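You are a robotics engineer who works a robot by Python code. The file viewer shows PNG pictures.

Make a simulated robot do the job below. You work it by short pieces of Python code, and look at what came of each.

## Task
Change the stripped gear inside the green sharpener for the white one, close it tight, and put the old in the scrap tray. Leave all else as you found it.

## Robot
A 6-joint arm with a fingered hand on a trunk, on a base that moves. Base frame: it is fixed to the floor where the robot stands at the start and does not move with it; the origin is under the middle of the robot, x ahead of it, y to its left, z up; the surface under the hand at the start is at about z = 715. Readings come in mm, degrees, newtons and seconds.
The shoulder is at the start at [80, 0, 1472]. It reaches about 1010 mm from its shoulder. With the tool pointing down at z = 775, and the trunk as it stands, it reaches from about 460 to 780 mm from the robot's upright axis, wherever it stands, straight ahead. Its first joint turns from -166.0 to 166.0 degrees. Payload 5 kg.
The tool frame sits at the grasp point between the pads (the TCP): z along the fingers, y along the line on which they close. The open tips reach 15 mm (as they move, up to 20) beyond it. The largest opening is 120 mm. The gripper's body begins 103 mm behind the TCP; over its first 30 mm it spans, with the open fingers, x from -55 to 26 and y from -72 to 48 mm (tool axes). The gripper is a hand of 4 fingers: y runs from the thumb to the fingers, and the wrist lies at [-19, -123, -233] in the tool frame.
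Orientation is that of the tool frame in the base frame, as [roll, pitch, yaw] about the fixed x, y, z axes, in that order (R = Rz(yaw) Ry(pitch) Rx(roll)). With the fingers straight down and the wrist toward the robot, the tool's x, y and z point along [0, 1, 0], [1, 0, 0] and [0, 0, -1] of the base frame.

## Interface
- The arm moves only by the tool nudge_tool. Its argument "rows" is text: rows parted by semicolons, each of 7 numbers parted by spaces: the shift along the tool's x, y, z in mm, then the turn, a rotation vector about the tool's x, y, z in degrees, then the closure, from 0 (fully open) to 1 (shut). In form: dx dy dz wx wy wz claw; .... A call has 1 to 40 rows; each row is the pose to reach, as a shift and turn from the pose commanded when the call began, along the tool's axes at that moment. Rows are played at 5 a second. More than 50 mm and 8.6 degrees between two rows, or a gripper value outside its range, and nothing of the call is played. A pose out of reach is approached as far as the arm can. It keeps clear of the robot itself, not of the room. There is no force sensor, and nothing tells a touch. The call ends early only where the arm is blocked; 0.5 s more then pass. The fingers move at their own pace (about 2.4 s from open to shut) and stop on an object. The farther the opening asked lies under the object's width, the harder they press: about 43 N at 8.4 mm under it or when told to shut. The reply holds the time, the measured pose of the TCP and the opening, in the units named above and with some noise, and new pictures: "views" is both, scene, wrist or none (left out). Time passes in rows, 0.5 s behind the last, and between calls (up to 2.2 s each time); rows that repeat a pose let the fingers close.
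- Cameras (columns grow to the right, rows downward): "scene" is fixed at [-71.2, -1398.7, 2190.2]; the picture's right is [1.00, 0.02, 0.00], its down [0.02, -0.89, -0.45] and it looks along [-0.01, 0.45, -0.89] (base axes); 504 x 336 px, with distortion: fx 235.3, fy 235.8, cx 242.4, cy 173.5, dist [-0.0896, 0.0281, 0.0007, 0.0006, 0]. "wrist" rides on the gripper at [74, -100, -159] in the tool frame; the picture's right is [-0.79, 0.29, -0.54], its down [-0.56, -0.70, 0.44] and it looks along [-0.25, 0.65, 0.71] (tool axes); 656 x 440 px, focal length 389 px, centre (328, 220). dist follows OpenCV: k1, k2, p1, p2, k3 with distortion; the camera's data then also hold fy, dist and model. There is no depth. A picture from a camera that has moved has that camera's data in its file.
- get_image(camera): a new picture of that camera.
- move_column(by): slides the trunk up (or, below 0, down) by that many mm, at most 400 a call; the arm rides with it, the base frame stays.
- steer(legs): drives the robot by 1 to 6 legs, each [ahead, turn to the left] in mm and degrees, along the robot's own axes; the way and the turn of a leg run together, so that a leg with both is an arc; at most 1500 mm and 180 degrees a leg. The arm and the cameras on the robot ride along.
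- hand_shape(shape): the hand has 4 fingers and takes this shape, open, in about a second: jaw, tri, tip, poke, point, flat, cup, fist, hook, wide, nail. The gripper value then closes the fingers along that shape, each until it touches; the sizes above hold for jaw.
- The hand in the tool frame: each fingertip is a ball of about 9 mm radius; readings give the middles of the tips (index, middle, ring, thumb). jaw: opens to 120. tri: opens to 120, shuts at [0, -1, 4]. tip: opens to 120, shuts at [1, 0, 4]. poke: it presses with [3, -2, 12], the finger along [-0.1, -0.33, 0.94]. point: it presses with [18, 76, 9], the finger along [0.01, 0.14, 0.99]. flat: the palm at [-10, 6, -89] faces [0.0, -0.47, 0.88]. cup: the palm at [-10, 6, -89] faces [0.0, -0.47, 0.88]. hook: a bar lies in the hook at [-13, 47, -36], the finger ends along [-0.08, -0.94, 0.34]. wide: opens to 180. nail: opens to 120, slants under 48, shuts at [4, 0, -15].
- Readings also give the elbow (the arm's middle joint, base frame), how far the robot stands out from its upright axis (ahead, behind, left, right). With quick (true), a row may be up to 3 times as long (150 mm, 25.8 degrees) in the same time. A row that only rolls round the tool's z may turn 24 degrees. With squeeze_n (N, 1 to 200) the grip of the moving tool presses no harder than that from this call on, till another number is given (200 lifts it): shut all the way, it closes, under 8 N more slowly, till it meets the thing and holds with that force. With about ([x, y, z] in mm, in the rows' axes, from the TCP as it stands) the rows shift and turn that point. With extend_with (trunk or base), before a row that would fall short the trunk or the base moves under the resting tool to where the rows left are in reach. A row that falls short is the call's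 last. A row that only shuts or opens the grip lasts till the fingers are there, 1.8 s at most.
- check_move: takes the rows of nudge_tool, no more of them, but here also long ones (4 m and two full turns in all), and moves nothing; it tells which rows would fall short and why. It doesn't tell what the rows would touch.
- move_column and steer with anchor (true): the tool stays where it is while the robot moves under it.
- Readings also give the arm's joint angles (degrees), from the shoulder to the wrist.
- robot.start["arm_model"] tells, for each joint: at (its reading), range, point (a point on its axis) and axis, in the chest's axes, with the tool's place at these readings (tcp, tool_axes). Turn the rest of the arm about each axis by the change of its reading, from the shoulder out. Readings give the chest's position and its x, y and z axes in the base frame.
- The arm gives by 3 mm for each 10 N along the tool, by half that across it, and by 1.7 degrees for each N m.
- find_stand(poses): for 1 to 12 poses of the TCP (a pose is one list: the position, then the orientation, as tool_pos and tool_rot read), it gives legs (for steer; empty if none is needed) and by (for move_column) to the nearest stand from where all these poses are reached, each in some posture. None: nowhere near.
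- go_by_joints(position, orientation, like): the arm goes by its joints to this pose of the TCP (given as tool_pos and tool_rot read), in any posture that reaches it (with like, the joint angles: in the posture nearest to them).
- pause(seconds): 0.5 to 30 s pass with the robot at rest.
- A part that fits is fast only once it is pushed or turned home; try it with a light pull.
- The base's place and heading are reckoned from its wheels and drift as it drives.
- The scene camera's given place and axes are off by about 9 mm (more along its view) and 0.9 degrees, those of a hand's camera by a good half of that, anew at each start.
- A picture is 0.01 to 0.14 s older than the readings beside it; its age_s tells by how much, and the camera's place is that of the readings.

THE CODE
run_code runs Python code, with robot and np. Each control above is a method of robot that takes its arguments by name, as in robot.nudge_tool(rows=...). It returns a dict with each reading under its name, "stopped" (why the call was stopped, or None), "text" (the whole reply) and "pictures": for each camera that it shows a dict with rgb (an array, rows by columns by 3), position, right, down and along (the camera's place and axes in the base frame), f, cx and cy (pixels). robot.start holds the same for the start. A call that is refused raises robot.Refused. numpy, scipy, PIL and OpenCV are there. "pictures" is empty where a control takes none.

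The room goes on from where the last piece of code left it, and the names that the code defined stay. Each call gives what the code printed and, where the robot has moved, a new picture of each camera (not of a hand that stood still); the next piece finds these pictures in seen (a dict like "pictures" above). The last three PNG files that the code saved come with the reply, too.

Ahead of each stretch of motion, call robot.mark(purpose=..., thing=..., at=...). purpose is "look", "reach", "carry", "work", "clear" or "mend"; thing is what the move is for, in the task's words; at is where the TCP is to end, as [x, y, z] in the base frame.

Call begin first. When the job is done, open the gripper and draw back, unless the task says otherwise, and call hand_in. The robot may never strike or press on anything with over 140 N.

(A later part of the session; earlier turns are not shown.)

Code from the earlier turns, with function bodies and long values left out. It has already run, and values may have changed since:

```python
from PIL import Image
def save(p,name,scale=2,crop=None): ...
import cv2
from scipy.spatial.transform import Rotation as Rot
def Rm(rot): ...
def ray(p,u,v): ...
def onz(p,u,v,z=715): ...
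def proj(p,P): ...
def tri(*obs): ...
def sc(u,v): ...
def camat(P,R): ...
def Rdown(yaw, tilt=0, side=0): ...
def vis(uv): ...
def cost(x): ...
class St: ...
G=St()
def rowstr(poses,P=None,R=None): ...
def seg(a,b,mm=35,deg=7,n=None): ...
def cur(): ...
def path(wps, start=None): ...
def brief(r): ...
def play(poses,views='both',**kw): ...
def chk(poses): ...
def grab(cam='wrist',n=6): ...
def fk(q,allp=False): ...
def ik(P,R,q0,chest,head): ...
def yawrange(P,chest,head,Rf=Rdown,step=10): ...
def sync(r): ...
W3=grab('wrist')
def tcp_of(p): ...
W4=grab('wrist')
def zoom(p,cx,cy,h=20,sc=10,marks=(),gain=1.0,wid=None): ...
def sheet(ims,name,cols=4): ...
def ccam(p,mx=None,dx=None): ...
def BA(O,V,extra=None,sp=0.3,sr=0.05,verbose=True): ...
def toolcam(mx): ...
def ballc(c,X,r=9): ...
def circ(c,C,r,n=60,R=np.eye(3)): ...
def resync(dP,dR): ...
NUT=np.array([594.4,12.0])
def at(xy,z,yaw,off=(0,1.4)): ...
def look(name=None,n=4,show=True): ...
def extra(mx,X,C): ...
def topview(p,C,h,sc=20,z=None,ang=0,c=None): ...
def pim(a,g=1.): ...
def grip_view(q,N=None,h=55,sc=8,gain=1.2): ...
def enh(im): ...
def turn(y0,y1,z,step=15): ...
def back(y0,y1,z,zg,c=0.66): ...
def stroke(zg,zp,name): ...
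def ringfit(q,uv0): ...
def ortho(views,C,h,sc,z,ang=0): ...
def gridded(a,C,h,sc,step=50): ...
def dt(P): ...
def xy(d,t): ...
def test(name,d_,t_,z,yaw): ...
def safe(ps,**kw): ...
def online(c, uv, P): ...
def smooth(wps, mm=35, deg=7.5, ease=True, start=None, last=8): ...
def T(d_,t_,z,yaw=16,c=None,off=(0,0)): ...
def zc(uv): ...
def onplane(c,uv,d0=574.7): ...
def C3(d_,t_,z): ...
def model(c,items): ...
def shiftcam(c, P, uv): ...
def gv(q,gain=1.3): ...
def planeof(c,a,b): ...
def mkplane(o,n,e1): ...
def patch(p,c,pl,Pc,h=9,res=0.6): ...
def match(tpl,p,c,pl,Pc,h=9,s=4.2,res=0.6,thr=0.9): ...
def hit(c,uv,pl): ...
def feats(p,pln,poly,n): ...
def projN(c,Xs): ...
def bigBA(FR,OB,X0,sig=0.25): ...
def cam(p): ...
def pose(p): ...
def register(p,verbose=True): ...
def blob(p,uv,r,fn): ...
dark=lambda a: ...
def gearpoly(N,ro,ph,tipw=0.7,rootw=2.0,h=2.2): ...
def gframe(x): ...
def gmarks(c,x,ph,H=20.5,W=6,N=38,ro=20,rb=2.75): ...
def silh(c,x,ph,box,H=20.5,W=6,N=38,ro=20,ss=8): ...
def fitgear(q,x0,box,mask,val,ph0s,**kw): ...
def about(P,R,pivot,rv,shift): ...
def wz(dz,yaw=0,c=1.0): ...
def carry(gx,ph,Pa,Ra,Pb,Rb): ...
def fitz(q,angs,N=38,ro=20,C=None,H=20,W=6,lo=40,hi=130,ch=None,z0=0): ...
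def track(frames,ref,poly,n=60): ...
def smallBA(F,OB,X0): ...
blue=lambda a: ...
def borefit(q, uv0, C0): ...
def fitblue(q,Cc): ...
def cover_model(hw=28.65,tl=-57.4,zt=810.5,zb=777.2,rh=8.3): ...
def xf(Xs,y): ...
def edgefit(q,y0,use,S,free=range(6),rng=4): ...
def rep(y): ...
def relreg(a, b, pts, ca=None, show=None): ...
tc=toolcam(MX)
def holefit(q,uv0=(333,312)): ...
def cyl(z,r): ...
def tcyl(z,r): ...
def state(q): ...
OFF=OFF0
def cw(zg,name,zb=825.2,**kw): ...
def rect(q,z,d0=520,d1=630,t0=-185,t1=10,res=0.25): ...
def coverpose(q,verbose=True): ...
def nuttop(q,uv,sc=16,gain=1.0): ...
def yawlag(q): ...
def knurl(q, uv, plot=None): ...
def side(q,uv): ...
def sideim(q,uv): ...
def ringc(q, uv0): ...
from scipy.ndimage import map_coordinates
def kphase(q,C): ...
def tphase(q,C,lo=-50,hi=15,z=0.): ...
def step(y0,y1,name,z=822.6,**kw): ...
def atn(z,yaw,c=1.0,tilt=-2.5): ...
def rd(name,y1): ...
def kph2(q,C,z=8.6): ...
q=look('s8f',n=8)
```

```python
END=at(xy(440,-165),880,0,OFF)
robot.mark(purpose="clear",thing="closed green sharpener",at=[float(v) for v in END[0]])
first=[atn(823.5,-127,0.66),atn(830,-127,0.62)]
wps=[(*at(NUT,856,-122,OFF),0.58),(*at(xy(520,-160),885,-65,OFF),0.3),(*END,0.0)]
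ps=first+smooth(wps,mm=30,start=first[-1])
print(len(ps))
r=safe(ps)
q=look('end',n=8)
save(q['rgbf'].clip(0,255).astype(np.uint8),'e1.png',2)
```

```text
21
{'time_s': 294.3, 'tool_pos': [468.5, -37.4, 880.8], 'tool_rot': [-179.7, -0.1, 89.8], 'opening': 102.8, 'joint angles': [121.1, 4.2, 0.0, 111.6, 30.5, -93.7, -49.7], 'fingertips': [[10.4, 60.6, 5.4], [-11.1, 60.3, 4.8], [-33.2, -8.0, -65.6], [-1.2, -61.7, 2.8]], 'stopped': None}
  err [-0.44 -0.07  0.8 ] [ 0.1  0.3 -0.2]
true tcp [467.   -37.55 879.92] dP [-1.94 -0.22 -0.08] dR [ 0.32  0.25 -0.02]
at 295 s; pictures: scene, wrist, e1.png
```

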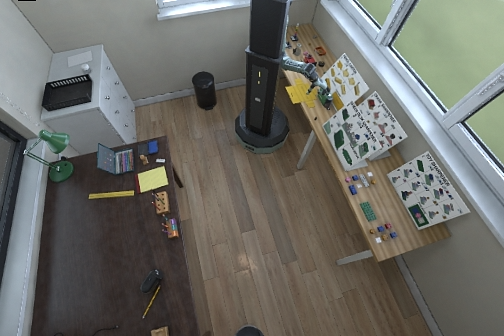

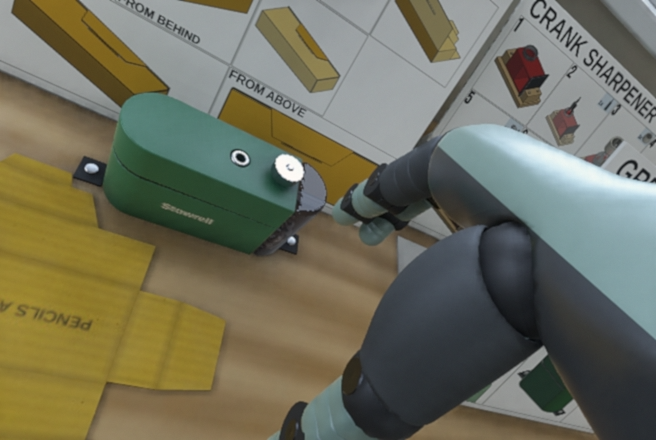

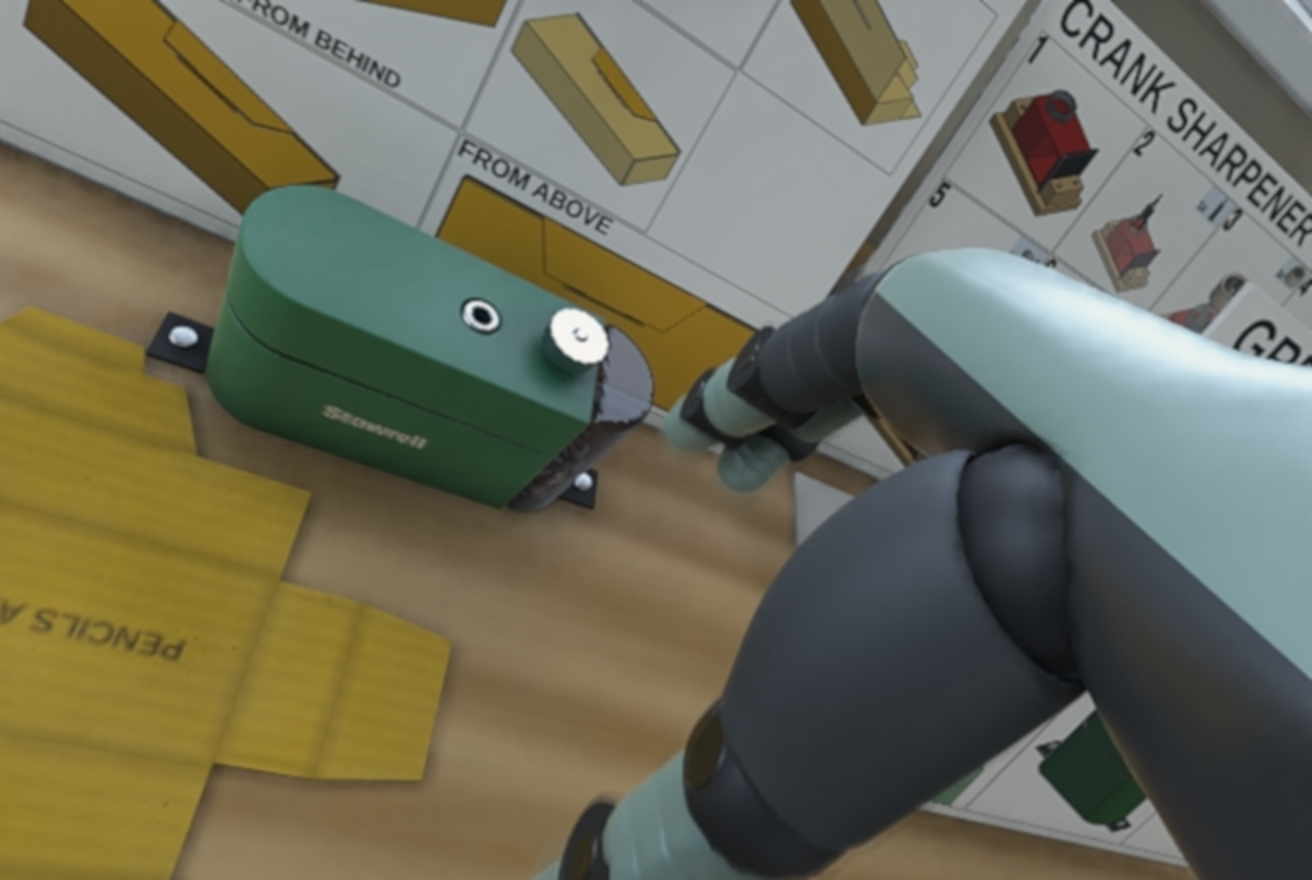

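```python
q=look('end2',n=10);register(q)
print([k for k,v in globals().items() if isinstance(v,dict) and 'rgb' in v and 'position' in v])
def front(q,d=545.0,res=.2):
    c=cam(q);tt,zz=np.meshgrid(np.arange(-15,-195,-res),np.arange(832,770,-res))
    e_d=xy(1,0)-xy(0,0);e_t=xy(0,1)-xy(0,0)
    W=np.c_[d*e_d+tt.ravel()[:,None]*e_t,zz.ravel()];u=projN(c,W)
    rgb=q.get('rgbf',q['rgb']).astype(np.float32)
    im=cv2.remap(rgb,(u[:,0]-.5).reshape(tt.shape).astype(np.float32),(u[:,1]-.5).reshape(tt.shape).astype(np.float32),cv2.INTER_CUBIC)
    return Image.fromarray(np.clip(im*1.5,0,255).astype(np.uint8))
for k in ['g1','g2','c10','c11','n3','n4','end2']:
    p=G.pics[k];print(k,dt(tcp_of(p)[0]),tcp_of(p)[0][2].round(),Rot.from_matrix(tcp_of(p)[1]).as_euler('xyz',degrees=True).round())
zoom(q,215,175,h=95,wid=150,sc=5,gain=1.4).save('e2.png')
s0=robot.start['pictures']['scene']['rgb'];s1=grab('scene',6)
sheet([Image.fromarray(s0).crop((260,0,490,280)).resize((920,1120),Image.BICUBIC),Image.fromarray(s1['rgbf'].clip(0,255).astype(np.uint8)).crop((260,0,490,280)).resize((920,1120),Image.BICUBIC)],'e3.png',2)
```

```text
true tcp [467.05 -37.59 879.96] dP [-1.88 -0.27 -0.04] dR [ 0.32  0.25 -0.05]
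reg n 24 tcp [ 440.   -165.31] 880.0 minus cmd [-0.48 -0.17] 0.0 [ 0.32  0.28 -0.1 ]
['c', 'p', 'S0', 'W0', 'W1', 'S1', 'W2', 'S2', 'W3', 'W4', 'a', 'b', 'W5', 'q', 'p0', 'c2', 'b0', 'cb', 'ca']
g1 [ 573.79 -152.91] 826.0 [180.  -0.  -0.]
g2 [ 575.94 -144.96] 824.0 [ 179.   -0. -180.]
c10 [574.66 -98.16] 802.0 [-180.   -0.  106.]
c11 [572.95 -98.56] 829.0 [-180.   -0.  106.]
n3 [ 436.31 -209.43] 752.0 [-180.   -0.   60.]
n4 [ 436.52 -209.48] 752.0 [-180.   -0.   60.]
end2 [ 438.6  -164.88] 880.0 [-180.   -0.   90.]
at 300 s; pictures: e2.png, e3.png
```

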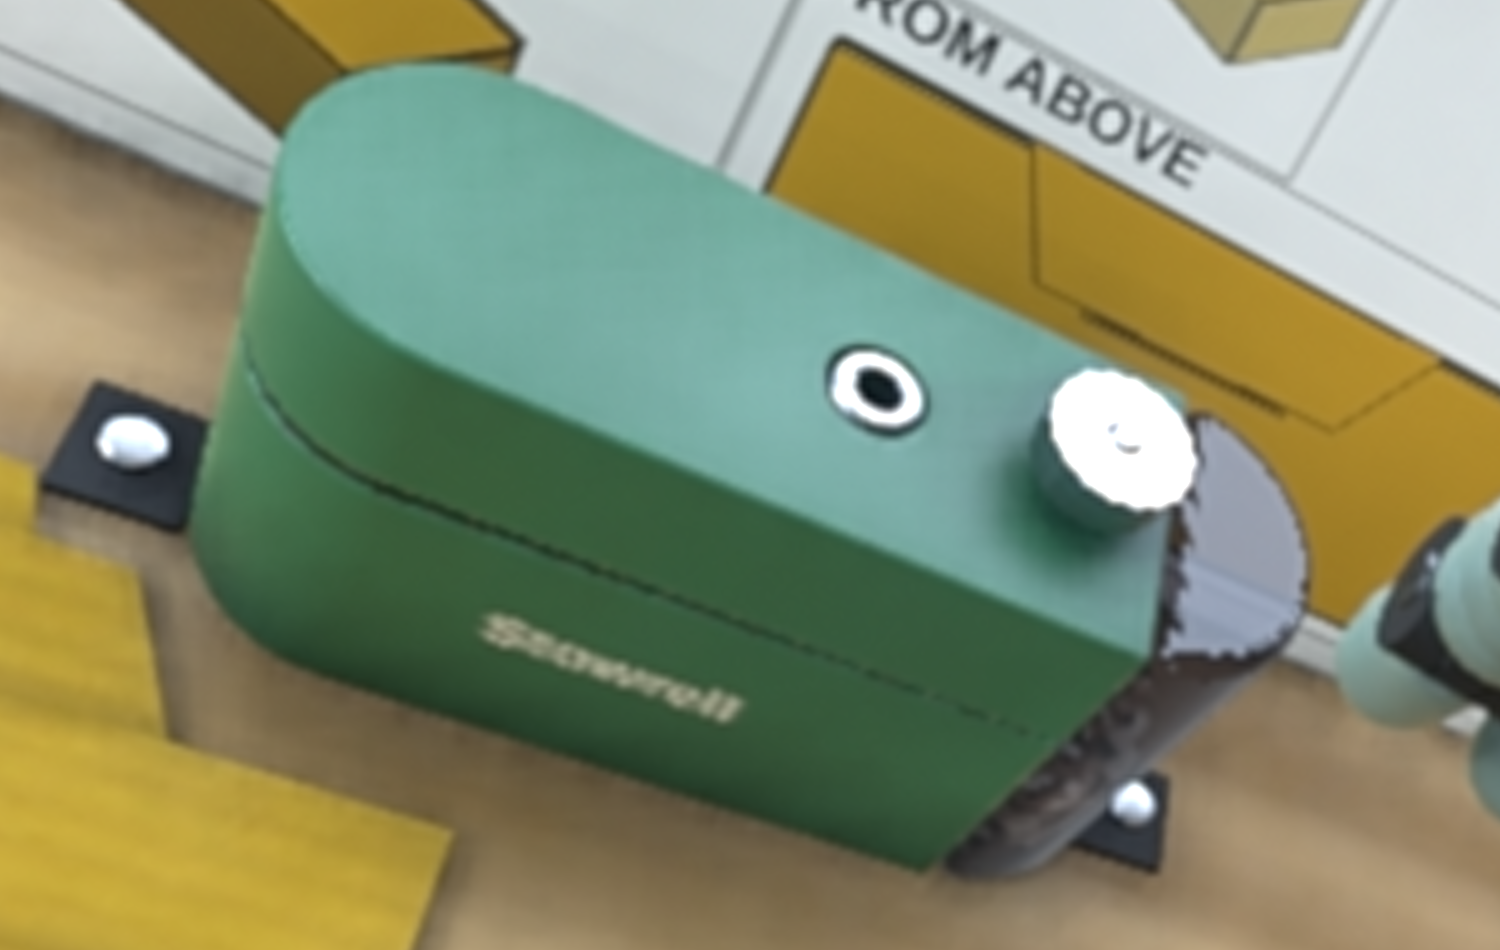

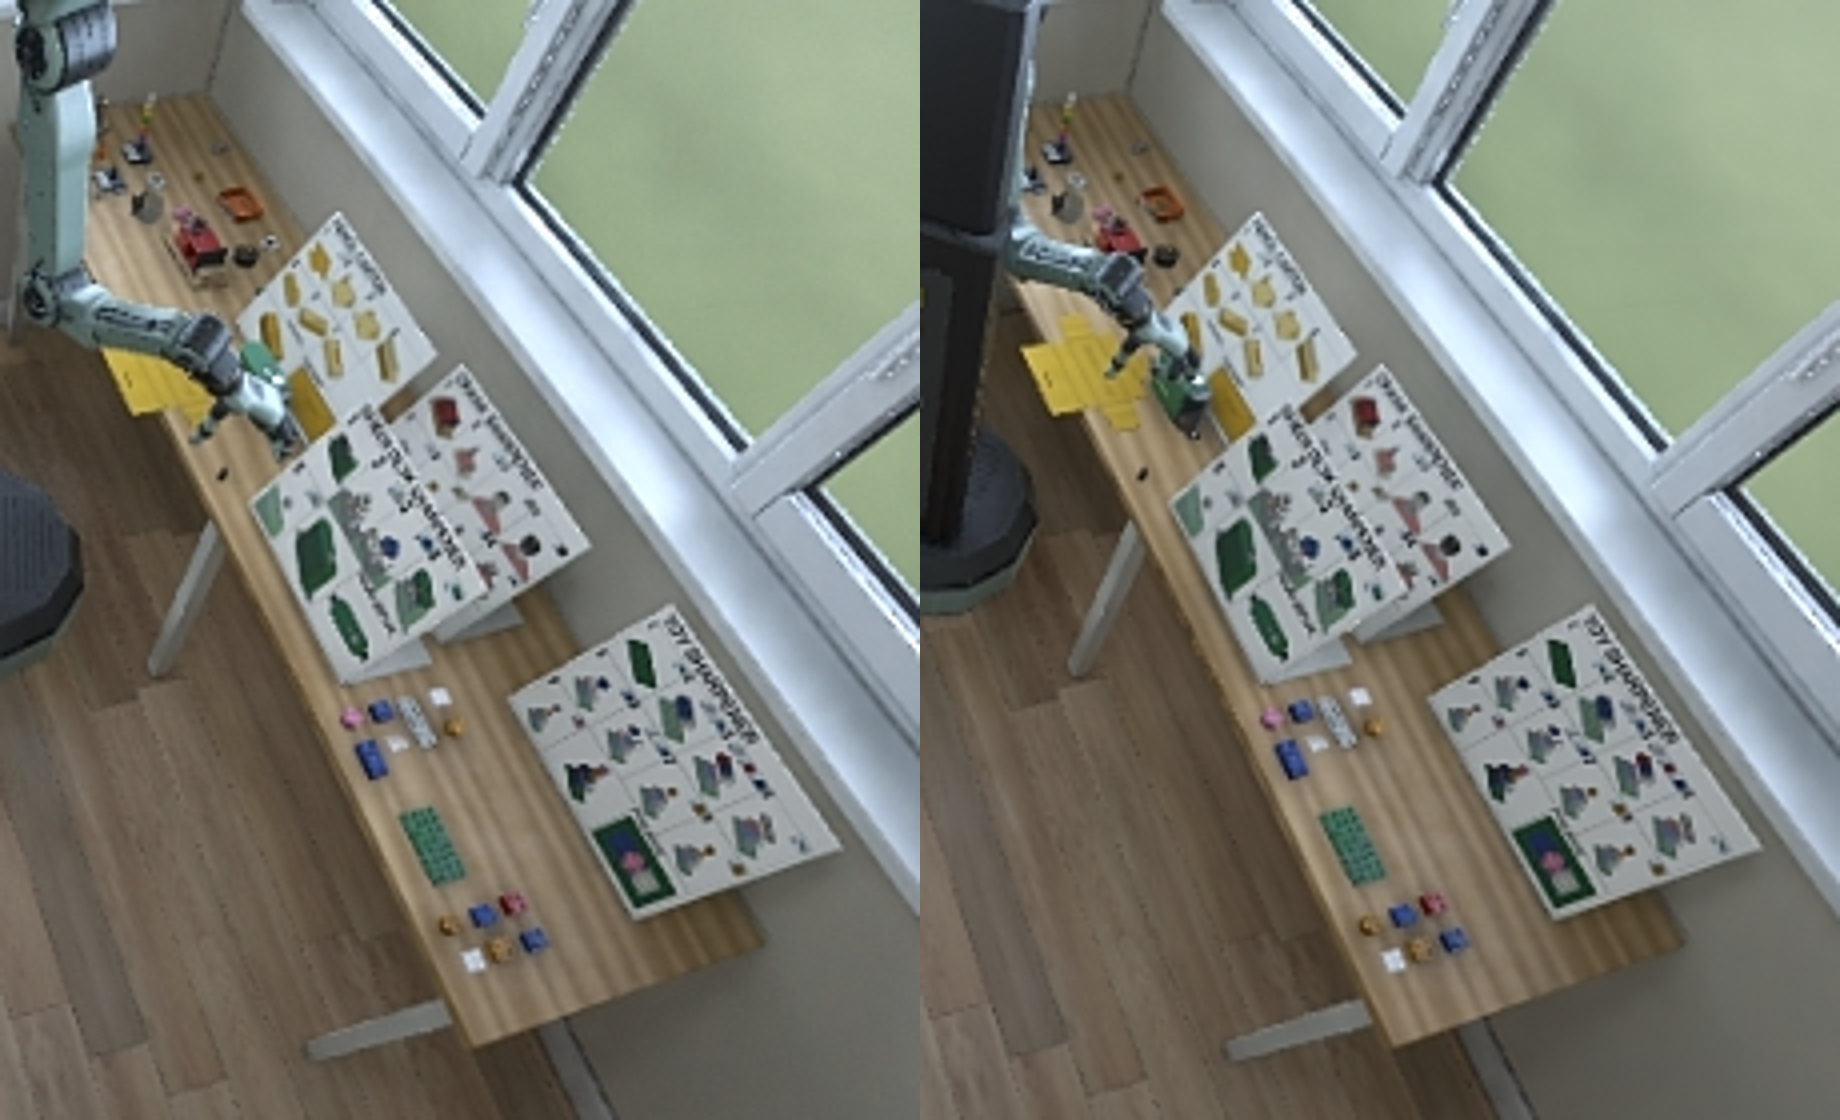

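```python
def edges(q):
    im=rect(q,808.5);g=cv2.GaussianBlur(im[:,:,2],(0,0),1.0);o=[]
    for t in (-65,-95,-125,-165):
        x=int((10-t)*4);col=g[:,x-8:x+8].mean(1);y0,y1=int((630-551)*4),int((630-540)*4)
        gr=-np.gradient(col)[y0:y1];j=gr.argmax();lo=max(j-5,0);w=np.clip(gr[lo:j+6]-gr[j]*.4,0,None);o.append(630-(y0+(w*np.arange(lo,lo+len(w))).sum()/w.sum())/4)
    return np.round(o,2)
for nm,p in [('W3',W3),('W4',W4),('end2',G.pics['end2'])]:
    try:
        if 'rgbf' not in p: p['rgbf']=p['rgb'].astype(np.float32)
        register(p);print(nm,edges(p))
    except Exception as e: print(nm,e)
sheet([Image.fromarray(np.clip(rect(p,808.5)*1.3,0,255).astype(np.uint8)) for p in (W4,G.pics['end2'])]+[front(W4),front(G.pics['end2'])],'e4.png',2)
```

```text
reg n 74 tcp [520.76 -84.63] 914.68 W3 [546.06 546.07 546.09 543.62]
reg n 27 tcp [ 540.32 -141.62] 883.86 W4 [543.82 543.46 544.01 546.97]
reg n 24 tcp [ 440.   -165.31] 880.0 minus cmd [-0.48 -0.17] 0.0 [ 0.32  0.28 -0.1 ]
end2 [547.51 547.16 546.77 546.33]
at 300 s; pictures: e4.png
```

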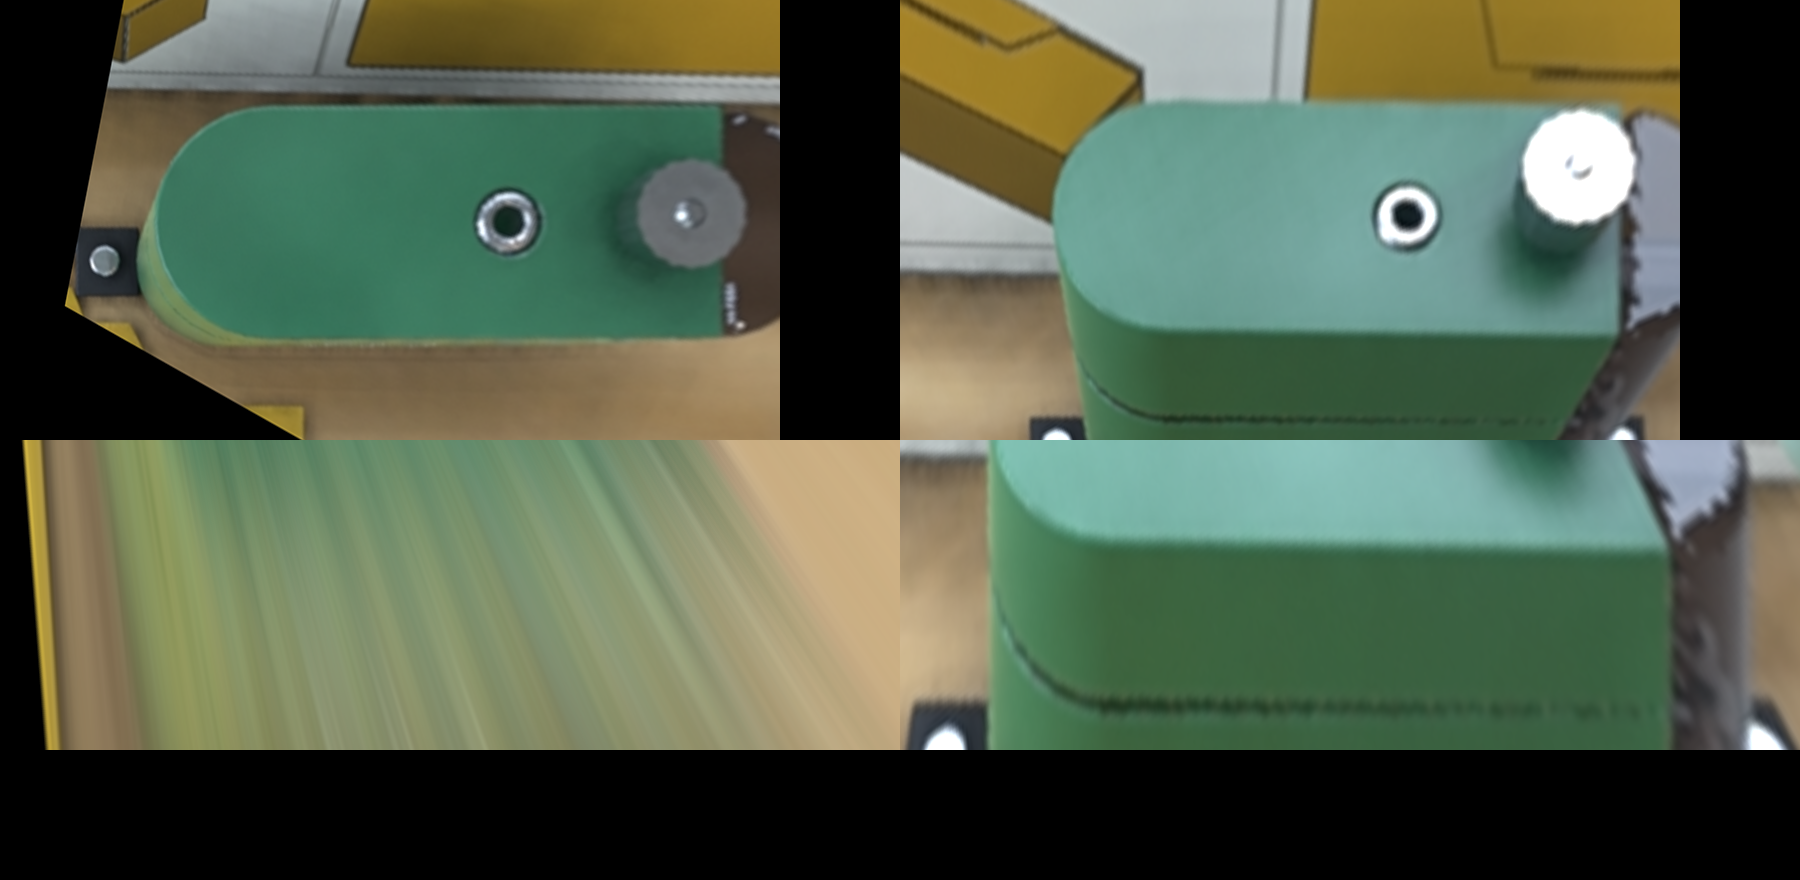

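Request:
hand_in()

```text
Handed in.
```

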